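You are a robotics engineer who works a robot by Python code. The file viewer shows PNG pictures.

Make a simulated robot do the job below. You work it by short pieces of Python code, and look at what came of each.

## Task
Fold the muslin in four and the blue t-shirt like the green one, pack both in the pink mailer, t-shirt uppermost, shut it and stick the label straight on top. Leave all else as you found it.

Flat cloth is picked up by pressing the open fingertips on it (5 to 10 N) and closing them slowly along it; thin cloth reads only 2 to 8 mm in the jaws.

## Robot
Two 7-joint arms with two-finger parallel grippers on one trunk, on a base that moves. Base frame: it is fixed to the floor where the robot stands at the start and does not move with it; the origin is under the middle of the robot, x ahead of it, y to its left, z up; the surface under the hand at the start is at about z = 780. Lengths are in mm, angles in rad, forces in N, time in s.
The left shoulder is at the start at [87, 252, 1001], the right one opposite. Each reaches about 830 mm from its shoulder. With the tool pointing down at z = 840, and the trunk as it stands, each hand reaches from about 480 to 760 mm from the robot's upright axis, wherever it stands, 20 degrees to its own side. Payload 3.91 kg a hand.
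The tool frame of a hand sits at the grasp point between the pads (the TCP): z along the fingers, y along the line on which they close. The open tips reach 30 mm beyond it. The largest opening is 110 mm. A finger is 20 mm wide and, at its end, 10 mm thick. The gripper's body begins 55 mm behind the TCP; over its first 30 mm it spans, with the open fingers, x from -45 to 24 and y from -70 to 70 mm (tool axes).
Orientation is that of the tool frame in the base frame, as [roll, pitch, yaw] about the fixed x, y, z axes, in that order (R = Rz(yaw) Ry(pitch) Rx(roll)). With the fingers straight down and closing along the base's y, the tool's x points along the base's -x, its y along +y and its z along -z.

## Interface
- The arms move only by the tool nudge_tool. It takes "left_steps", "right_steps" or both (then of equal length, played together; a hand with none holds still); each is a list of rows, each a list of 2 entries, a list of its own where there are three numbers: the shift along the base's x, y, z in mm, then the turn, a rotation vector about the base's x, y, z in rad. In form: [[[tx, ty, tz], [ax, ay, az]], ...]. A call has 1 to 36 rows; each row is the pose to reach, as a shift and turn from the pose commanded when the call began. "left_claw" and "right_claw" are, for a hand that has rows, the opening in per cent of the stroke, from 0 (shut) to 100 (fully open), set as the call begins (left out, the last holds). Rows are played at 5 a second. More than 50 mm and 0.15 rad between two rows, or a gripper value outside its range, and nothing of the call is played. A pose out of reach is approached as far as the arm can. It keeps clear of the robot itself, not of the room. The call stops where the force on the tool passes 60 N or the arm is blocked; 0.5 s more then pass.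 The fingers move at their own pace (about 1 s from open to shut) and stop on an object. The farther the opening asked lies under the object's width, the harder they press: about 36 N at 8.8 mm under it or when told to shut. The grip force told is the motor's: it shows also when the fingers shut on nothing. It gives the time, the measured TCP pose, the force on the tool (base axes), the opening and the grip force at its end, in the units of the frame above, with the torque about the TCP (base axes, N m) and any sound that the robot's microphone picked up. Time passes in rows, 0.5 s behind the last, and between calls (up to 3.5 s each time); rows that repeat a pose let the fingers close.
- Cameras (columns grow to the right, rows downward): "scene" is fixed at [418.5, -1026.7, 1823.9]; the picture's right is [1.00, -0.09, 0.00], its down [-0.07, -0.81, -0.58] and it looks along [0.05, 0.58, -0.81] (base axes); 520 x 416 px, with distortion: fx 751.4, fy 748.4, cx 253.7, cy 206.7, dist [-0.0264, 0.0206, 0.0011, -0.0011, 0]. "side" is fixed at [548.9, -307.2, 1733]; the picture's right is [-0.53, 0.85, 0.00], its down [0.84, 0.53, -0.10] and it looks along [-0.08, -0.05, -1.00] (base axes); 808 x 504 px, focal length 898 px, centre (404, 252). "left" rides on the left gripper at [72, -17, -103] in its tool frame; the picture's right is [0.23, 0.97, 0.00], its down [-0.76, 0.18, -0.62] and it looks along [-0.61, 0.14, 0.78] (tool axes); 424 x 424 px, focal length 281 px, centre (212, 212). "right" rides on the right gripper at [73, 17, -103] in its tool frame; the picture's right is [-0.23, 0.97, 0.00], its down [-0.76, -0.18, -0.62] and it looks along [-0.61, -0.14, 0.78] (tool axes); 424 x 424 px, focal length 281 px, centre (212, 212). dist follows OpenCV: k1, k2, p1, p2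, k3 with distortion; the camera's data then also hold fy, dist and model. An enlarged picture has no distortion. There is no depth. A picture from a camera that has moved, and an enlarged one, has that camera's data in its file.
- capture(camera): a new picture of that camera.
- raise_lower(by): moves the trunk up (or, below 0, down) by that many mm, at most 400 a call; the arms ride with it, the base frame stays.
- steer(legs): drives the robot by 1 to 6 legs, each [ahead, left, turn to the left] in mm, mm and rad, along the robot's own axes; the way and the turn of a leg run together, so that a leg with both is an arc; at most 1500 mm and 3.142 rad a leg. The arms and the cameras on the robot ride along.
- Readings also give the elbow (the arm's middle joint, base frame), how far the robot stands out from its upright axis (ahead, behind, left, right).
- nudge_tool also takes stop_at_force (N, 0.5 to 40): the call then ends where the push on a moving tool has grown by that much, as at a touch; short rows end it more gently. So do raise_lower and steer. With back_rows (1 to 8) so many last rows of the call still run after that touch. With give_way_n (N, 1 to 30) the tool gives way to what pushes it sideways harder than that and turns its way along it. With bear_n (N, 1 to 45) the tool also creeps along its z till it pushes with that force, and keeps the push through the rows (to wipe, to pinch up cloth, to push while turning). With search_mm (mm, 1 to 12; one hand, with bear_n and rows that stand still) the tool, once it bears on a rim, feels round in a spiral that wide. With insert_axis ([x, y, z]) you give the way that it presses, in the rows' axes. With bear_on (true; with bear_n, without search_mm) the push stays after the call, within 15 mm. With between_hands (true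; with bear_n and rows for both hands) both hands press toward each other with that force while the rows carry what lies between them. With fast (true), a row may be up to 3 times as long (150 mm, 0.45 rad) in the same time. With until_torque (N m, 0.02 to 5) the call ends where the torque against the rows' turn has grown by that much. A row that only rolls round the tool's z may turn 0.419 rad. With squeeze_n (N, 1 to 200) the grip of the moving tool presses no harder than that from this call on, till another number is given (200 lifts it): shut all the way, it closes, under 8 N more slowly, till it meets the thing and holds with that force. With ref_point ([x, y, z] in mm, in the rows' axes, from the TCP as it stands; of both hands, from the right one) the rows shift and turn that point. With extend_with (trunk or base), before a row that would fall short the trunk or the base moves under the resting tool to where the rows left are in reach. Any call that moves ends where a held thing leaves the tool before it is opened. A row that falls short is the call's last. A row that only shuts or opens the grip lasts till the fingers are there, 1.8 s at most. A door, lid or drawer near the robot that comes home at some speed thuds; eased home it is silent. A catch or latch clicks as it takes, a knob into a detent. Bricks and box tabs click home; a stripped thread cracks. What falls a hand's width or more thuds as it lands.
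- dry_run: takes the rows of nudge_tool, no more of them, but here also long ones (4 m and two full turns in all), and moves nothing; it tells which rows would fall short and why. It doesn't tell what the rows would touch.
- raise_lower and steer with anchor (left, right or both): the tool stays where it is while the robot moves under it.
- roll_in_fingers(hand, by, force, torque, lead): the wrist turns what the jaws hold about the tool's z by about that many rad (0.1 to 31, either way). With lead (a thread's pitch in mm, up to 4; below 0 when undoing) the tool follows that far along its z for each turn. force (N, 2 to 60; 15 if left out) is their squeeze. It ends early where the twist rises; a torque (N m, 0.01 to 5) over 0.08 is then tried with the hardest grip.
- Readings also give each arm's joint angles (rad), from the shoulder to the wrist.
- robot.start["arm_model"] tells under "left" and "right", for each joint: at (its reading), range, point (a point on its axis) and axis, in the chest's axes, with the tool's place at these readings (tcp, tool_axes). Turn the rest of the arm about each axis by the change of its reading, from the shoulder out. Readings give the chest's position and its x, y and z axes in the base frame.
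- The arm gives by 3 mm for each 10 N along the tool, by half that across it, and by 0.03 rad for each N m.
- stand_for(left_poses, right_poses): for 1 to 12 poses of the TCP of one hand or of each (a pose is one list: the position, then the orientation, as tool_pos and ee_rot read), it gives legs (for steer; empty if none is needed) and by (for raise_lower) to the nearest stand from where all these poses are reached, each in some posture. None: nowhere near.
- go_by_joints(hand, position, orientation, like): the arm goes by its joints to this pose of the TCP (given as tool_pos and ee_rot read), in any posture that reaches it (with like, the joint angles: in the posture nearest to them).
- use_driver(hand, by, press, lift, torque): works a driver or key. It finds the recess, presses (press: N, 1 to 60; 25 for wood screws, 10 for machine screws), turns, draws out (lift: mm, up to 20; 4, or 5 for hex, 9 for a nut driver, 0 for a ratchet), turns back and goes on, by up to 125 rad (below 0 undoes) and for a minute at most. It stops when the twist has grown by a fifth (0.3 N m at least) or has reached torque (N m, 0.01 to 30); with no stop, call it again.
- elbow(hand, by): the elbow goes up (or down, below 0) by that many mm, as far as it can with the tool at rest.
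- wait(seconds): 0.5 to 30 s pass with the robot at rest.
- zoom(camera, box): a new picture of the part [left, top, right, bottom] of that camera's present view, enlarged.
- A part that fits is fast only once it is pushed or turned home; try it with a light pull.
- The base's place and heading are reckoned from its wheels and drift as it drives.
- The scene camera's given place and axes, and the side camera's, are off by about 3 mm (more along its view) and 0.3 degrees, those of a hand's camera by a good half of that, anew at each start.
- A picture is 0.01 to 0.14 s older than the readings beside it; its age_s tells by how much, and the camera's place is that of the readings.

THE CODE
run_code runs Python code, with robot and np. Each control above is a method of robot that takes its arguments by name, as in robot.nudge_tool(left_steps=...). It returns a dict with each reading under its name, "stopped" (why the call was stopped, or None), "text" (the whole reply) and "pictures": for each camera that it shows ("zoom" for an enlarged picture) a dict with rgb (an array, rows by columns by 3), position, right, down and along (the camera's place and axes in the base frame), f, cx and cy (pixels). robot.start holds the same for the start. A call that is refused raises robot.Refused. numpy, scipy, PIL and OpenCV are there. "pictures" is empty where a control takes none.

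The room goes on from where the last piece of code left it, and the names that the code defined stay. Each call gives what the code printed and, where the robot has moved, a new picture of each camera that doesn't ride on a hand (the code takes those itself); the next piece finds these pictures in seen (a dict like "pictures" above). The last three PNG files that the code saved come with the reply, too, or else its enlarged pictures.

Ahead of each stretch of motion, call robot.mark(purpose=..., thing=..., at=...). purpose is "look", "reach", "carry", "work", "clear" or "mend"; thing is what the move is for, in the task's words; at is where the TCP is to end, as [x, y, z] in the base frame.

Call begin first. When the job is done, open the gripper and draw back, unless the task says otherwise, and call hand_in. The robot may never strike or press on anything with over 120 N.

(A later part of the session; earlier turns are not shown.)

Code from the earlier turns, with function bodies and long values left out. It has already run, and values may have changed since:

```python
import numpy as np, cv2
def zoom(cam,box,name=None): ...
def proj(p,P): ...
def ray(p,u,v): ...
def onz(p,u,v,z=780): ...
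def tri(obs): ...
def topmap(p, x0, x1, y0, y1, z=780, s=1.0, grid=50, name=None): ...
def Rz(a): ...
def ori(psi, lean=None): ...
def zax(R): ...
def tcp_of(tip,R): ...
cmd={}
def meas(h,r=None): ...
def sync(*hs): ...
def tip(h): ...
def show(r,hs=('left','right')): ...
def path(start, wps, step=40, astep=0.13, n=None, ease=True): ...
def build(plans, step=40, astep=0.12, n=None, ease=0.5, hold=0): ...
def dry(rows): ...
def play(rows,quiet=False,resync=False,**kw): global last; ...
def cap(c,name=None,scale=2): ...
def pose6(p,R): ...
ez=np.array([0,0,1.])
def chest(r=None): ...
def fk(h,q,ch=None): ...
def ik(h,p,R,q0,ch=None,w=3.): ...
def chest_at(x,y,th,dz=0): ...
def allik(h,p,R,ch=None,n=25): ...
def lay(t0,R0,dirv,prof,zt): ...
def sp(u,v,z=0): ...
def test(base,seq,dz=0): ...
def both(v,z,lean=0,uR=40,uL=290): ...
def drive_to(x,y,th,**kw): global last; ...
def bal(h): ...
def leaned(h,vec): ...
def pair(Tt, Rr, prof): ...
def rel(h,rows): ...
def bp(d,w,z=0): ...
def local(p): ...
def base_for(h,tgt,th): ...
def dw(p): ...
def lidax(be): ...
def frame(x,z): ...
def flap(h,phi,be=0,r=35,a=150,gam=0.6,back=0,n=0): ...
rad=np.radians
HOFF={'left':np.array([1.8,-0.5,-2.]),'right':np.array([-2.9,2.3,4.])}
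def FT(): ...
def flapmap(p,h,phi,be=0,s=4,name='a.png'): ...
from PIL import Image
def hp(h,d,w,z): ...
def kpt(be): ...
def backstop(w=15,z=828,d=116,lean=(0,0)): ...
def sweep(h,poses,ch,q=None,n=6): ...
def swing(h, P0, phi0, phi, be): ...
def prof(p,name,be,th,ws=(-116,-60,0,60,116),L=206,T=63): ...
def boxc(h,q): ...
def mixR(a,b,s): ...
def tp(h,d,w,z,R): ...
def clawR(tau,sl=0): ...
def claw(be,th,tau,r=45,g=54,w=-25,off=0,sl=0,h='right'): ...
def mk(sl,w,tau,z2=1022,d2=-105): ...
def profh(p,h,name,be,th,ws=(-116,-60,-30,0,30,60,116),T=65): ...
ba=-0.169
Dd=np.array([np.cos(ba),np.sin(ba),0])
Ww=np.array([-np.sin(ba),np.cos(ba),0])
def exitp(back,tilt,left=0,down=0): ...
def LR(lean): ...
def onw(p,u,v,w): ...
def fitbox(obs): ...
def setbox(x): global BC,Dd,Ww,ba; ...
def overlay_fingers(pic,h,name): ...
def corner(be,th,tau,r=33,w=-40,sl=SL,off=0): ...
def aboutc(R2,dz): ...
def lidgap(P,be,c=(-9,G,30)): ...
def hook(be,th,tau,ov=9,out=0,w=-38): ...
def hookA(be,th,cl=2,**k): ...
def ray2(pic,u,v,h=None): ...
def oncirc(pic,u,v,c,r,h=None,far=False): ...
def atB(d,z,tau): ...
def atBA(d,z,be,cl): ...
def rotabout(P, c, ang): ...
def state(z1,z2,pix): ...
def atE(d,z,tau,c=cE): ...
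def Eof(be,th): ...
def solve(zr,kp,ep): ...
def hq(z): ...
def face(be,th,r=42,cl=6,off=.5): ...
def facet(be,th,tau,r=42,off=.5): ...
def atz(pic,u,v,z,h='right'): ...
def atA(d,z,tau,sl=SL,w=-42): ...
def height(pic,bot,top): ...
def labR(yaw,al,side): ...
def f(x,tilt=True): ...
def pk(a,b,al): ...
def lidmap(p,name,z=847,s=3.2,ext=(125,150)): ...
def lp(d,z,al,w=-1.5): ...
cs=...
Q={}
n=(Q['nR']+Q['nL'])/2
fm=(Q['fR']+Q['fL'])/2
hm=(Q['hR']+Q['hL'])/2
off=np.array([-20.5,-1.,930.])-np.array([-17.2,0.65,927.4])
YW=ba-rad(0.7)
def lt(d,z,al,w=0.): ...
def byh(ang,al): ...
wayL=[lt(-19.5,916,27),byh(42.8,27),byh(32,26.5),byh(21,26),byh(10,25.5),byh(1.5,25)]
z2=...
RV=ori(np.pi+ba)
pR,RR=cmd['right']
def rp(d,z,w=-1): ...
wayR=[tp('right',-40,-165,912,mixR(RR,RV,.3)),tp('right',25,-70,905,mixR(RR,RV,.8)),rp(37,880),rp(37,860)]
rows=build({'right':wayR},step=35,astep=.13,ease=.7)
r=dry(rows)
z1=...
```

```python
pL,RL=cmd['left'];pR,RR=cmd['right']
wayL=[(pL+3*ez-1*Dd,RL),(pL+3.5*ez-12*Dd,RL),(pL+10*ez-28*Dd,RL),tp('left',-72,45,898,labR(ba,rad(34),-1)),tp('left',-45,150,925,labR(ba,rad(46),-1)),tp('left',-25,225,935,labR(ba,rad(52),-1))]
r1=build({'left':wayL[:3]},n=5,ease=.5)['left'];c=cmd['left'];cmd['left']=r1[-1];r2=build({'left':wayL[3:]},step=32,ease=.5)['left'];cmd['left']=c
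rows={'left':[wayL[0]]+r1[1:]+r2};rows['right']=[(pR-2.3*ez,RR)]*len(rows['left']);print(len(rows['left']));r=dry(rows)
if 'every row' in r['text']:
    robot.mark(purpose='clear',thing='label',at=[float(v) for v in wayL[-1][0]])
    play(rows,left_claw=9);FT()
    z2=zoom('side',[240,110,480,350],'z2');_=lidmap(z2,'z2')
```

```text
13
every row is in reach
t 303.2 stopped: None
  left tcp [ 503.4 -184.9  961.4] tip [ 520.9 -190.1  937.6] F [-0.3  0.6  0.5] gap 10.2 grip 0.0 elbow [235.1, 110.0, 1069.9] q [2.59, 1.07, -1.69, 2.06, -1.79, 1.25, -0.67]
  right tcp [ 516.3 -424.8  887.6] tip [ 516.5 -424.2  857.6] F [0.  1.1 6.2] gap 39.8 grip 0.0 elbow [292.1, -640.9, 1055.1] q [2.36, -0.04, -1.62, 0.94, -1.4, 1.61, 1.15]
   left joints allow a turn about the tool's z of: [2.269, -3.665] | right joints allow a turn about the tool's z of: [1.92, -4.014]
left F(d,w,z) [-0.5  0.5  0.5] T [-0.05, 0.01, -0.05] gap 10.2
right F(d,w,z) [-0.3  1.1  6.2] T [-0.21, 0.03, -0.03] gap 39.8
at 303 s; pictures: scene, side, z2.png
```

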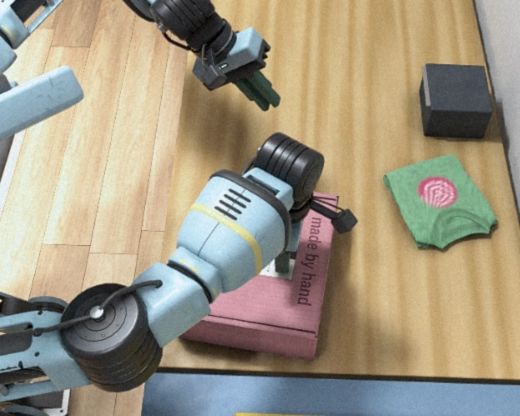

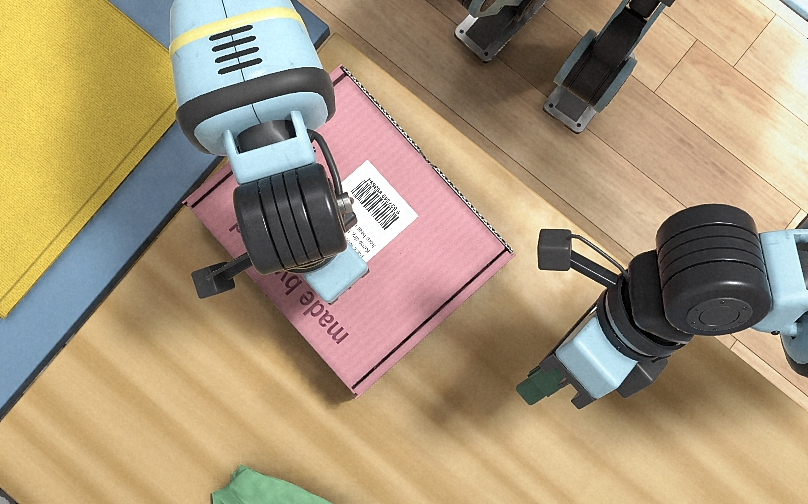

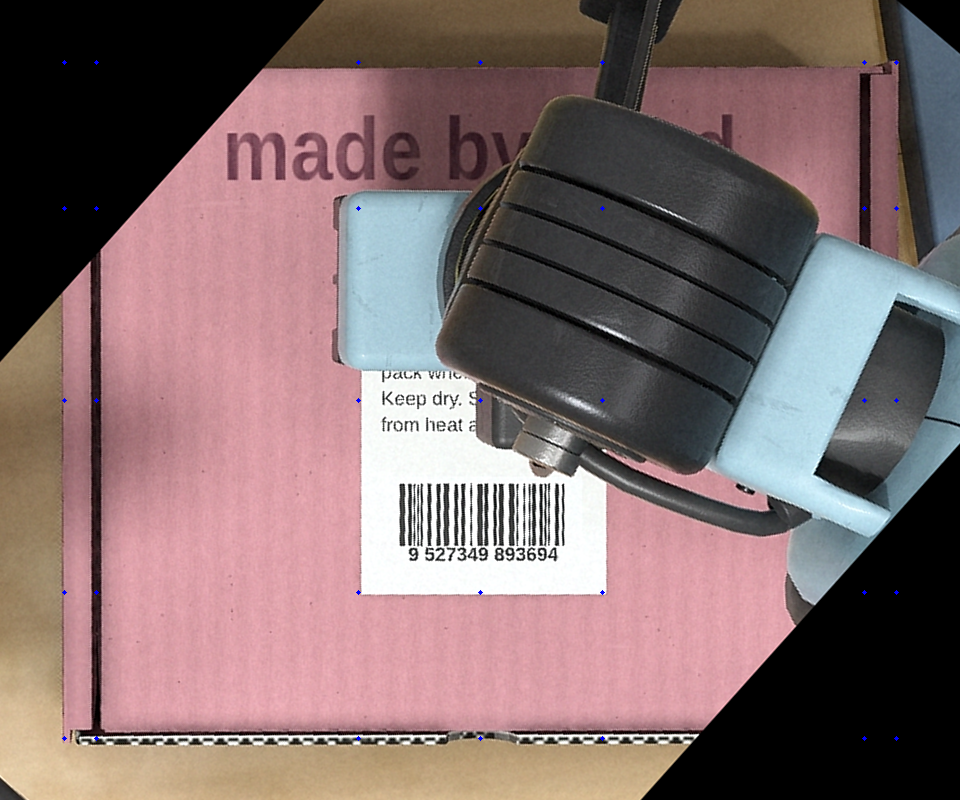

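```python
robot.mark(purpose='work',thing='label',at=[float(v) for v in rp(-3,847)[0]])
play({'right':[rp(*a) for a in[(37,853),(29,859),(14,861),(1,858),(-3,852),(-3,847),(-3,844.3),(-3,844.3)]]});FT()
robot.mark(purpose='work',thing='label',at=[float(v) for v in rp(-44,847)[0]])
play({'right':[rp(*a) for a in[(-3,853),(-11,859),(-26,861),(-40,858),(-44,852),(-44,847),(-44,844.3),(-44,844.3)]]});FT()
pr=cap('right','r')
```

```text
t 304.9 stopped: None
  right tcp [ 477.5 -415.   887. ] tip [ 477.7 -414.8  857. ] F [-0.2 -0.5  8.2] gap 39.8 grip 0.1 elbow [291.1, -662.0, 1060.1] q [2.37, 0.02, -1.61, 1.17, -1.39, 1.6, 1.3]
   right joints allow a turn about the tool's z of: [1.745, -4.189]
left F(d,w,z) [-0.1  0.4  0.6] T [-0.03, 0.05, -0.04] gap 10.2
right F(d,w,z) [-0.1 -0.5  8.2] T [0.05, -0.08, -0.03] gap 39.8
t 306.6 stopped: None
  right tcp [ 437.9 -403.2  886.6] tip [ 438.1 -403.   856.6] F [-0.1  0.1  8.1] gap 39.8 grip 0.1 elbow [289.2, -675.1, 1063.2] q [2.38, 0.06, -1.6, 1.35, -1.38, 1.59, 1.44]
   right joints allow a turn about the tool's z of: [1.571, -4.363]
left F(d,w,z) [-0.3  0.3  0.2] T [-0.04, 0.0, -0.05] gap 10.2
right F(d,w,z) [-0.1  0.1  8.1] T [0.06, -0.05, -0.03] gap 39.8
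at 307 s; pictures: scene, side, r.png
```

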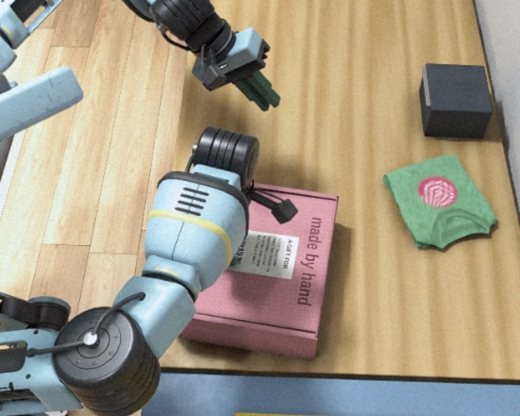

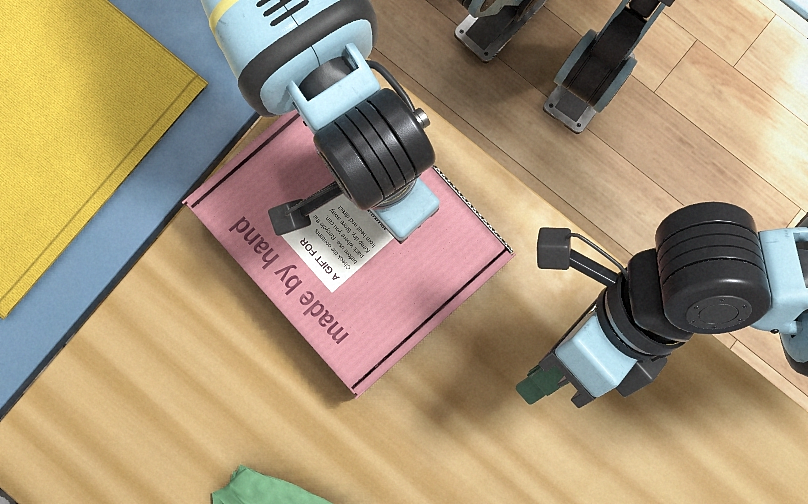

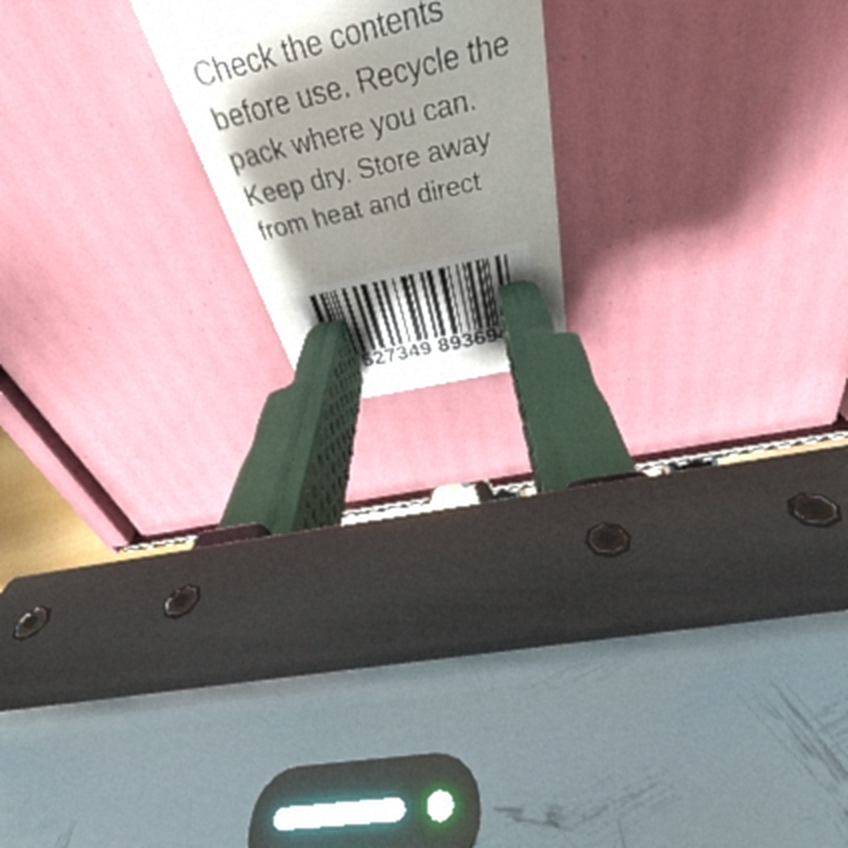

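```python
robot.mark(purpose='work',thing='label',at=[float(v) for v in rp(-44,847)[0]])
play({'right':[rp(*a) for a in[(-44,842.3),(-44,842.3),(-44,850),(-45,866)]]},quiet=True)
pL,RL=cmd['left']
endR=tp('right',-70,-235,955,ori(np.pi+ba+.2,-.2*Ww[:2]))
wayR=[tp('right',-50,-40,905,RV),endR];wayL=[(pL+[-8,10,12],RL),(pL+[-25,45,35],RL)]
rows=build({'left':wayL,'right':wayR},step=35,ease=.6);r=dry(rows)
if 'every row' in r['text']:
    robot.mark(purpose='clear',thing='pink mailer',at=[float(v) for v in endR[0]])
    play(rows,left_claw=100,right_claw=100)
    z2=zoom('side',[160,50,540,410],'z2');_=lidmap(z2,'z2');z1=zoom('scene',[150,160,350,380],'z1')
    s0=robot.start['pictures']['scene']['rgb'];s1=cap('scene','s')['rgb'];Image.fromarray(np.hstack([s0,s1])).resize((1560,624)).save('s.png')
```

```text
every row is in reach
t 310.1 stopped: None
  left tcp [ 478.5 -139.6  996.5] tip [ 496.1 -144.7  972.8] F [-0.2  0.3  0.1] gap 110.1 grip 0.1 elbow [198.9, 138.0, 1061.2] q [2.62, 1.2, -1.58, 2.1, -1.7, 1.34, -0.78]
  right tcp [ 347.7 -627.2  992.6] tip [ 349.3 -621.4  963.2] F [0.1 0.4 0.4] gap 110.1 grip 0.1 elbow [165.0, -897.9, 1073.9] q [2.47, 0.84, -1.36, 1.92, -1.18, 1.69, 1.12]
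   left joints allow a turn about the tool's z of: [2.094, -3.665] | right joints allow a turn about the tool's z of: [1.92, -4.189]
at 310 s; pictures: scene, side, z2.png, z1.png, s.png
```

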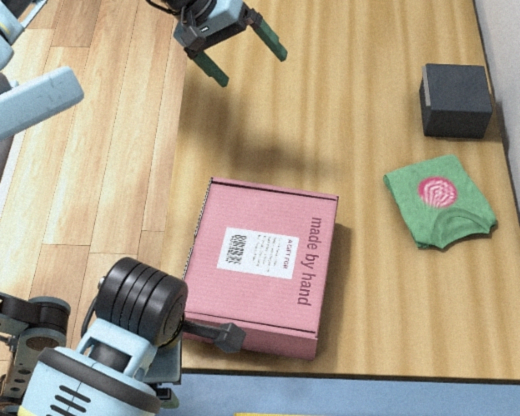

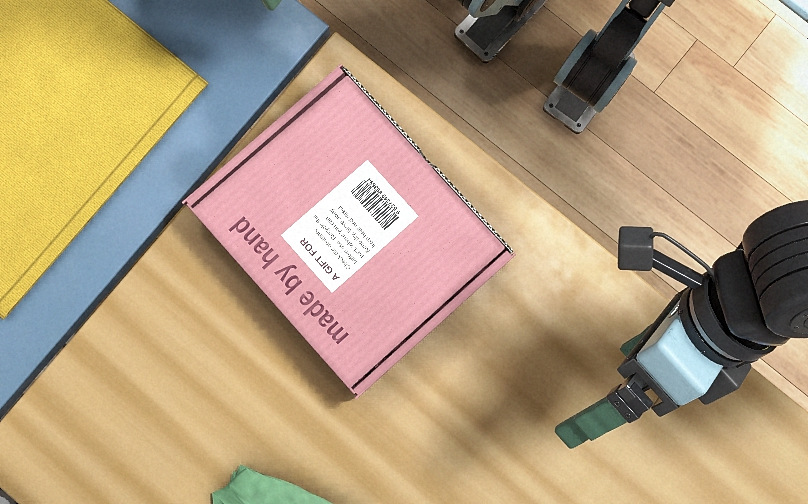

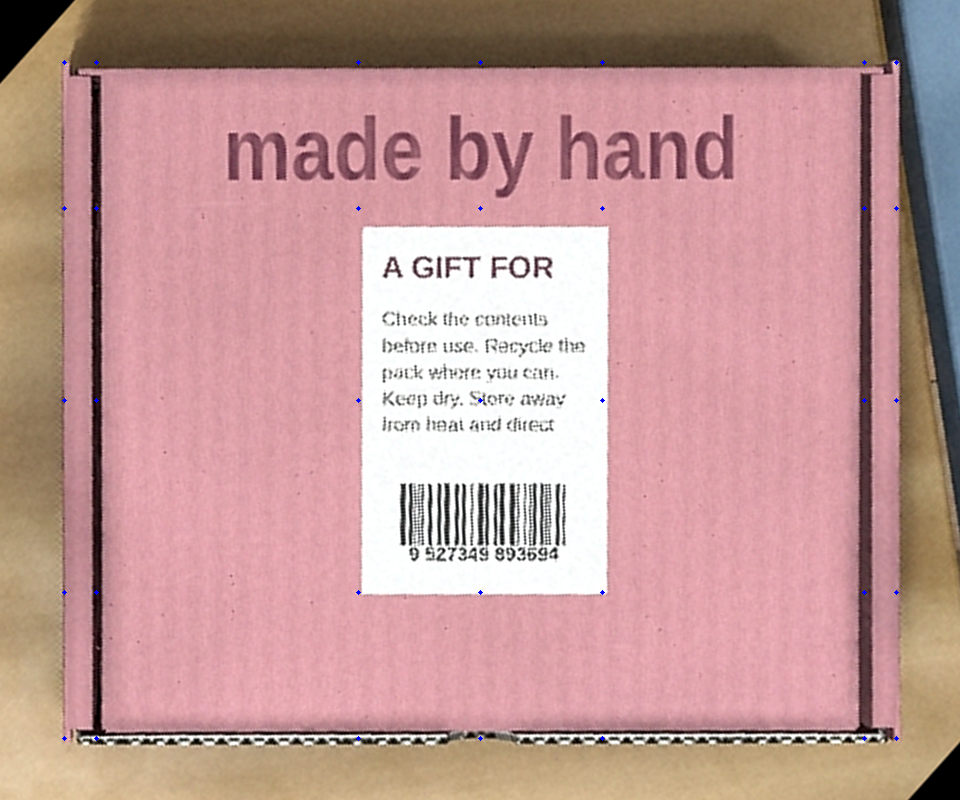

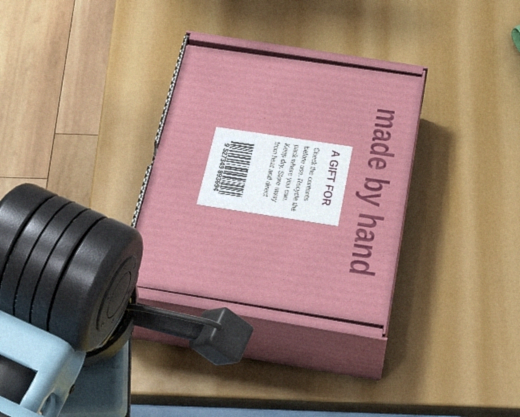

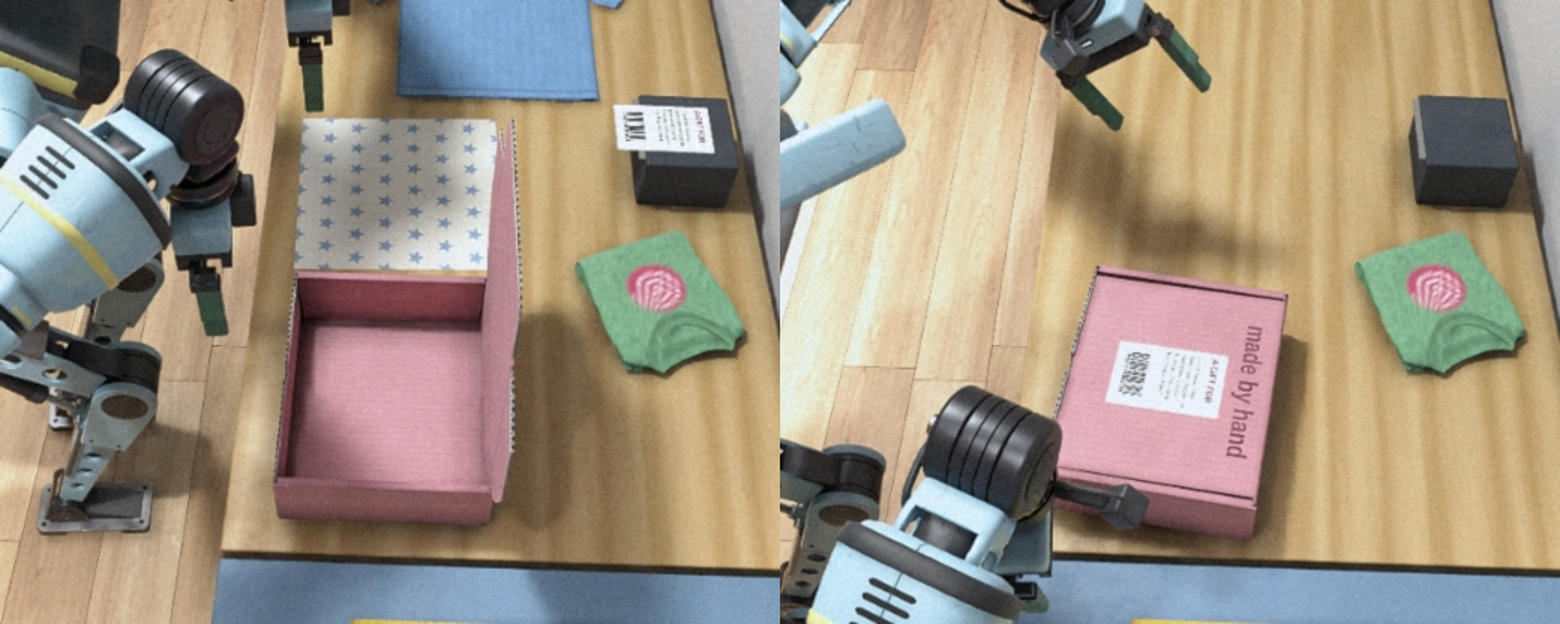

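```python
za=zoom('scene',[200,170,250,210],'a');zb=zoom('side',[475,230,531,270],'b');zy=zoom('side',[0,0,400,340],'c')
s0=robot.start['pictures']['side']['rgb'];s1=cap('side','d')['rgb'];Image.fromarray(np.hstack([s0[:,:420],s1[:,:420]])).save('c.png')
for nm,(a,b) in {'label near-left':((z1,216,128),(z2,499,233)),'label far-right':((z1,339,225),(z2,307,256))}.items():
    t=tri([a,b]);print(nm,dw(t[0]),np.round(t[1],1))
```

```text
label near-left [-60.1  37.  843. ] [0.3 0.3]
label far-right [ 54.3 -40.6 850.4] [1.8 1.8]
at 310 s; pictures: b.png, d.png, c.png
```

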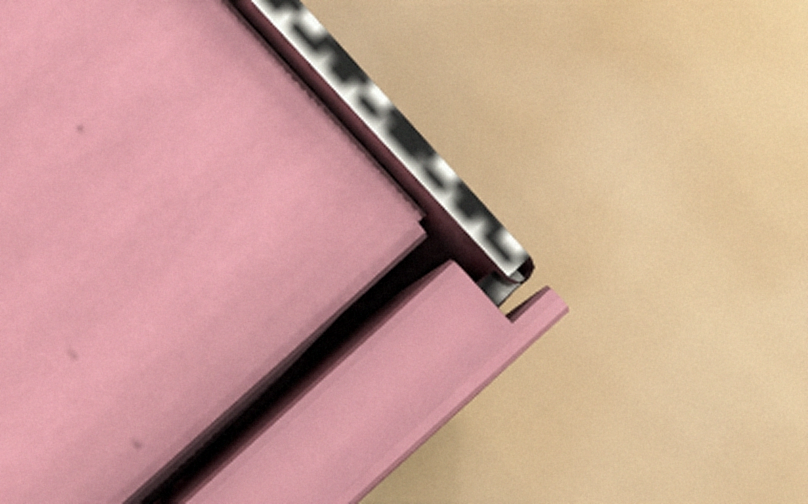

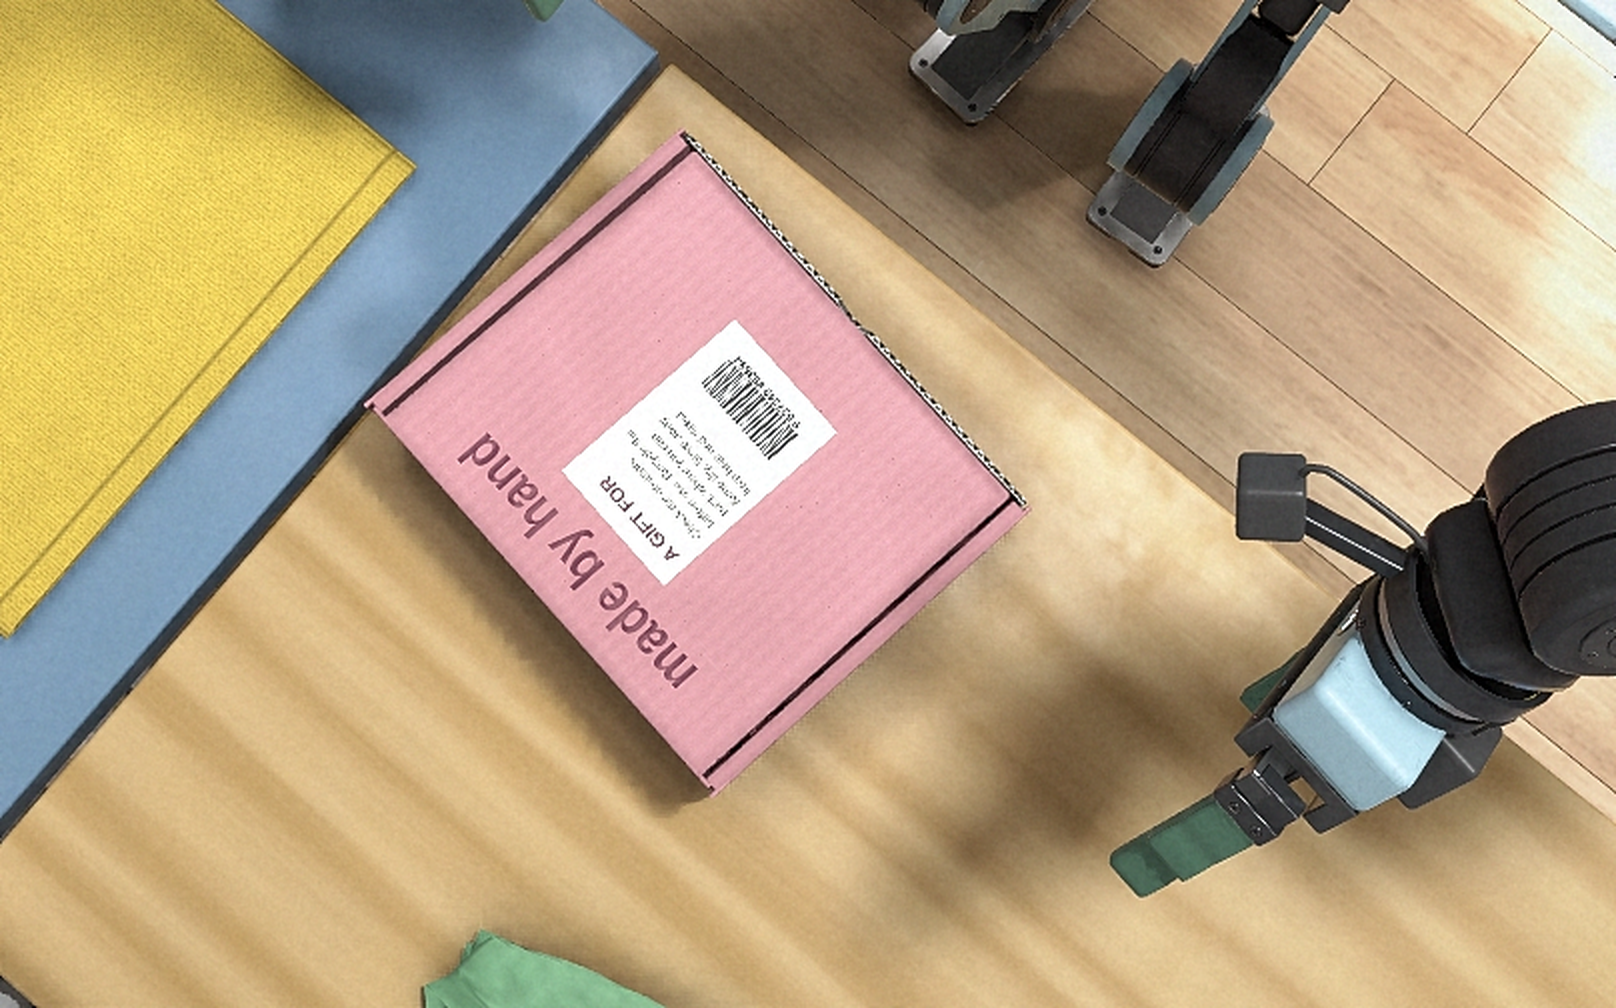

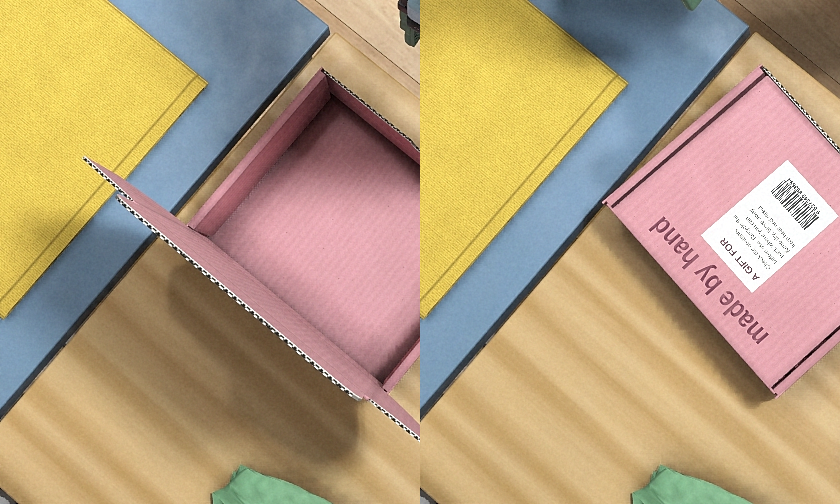

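Request:
hand_in()

```text
Handed in.
```

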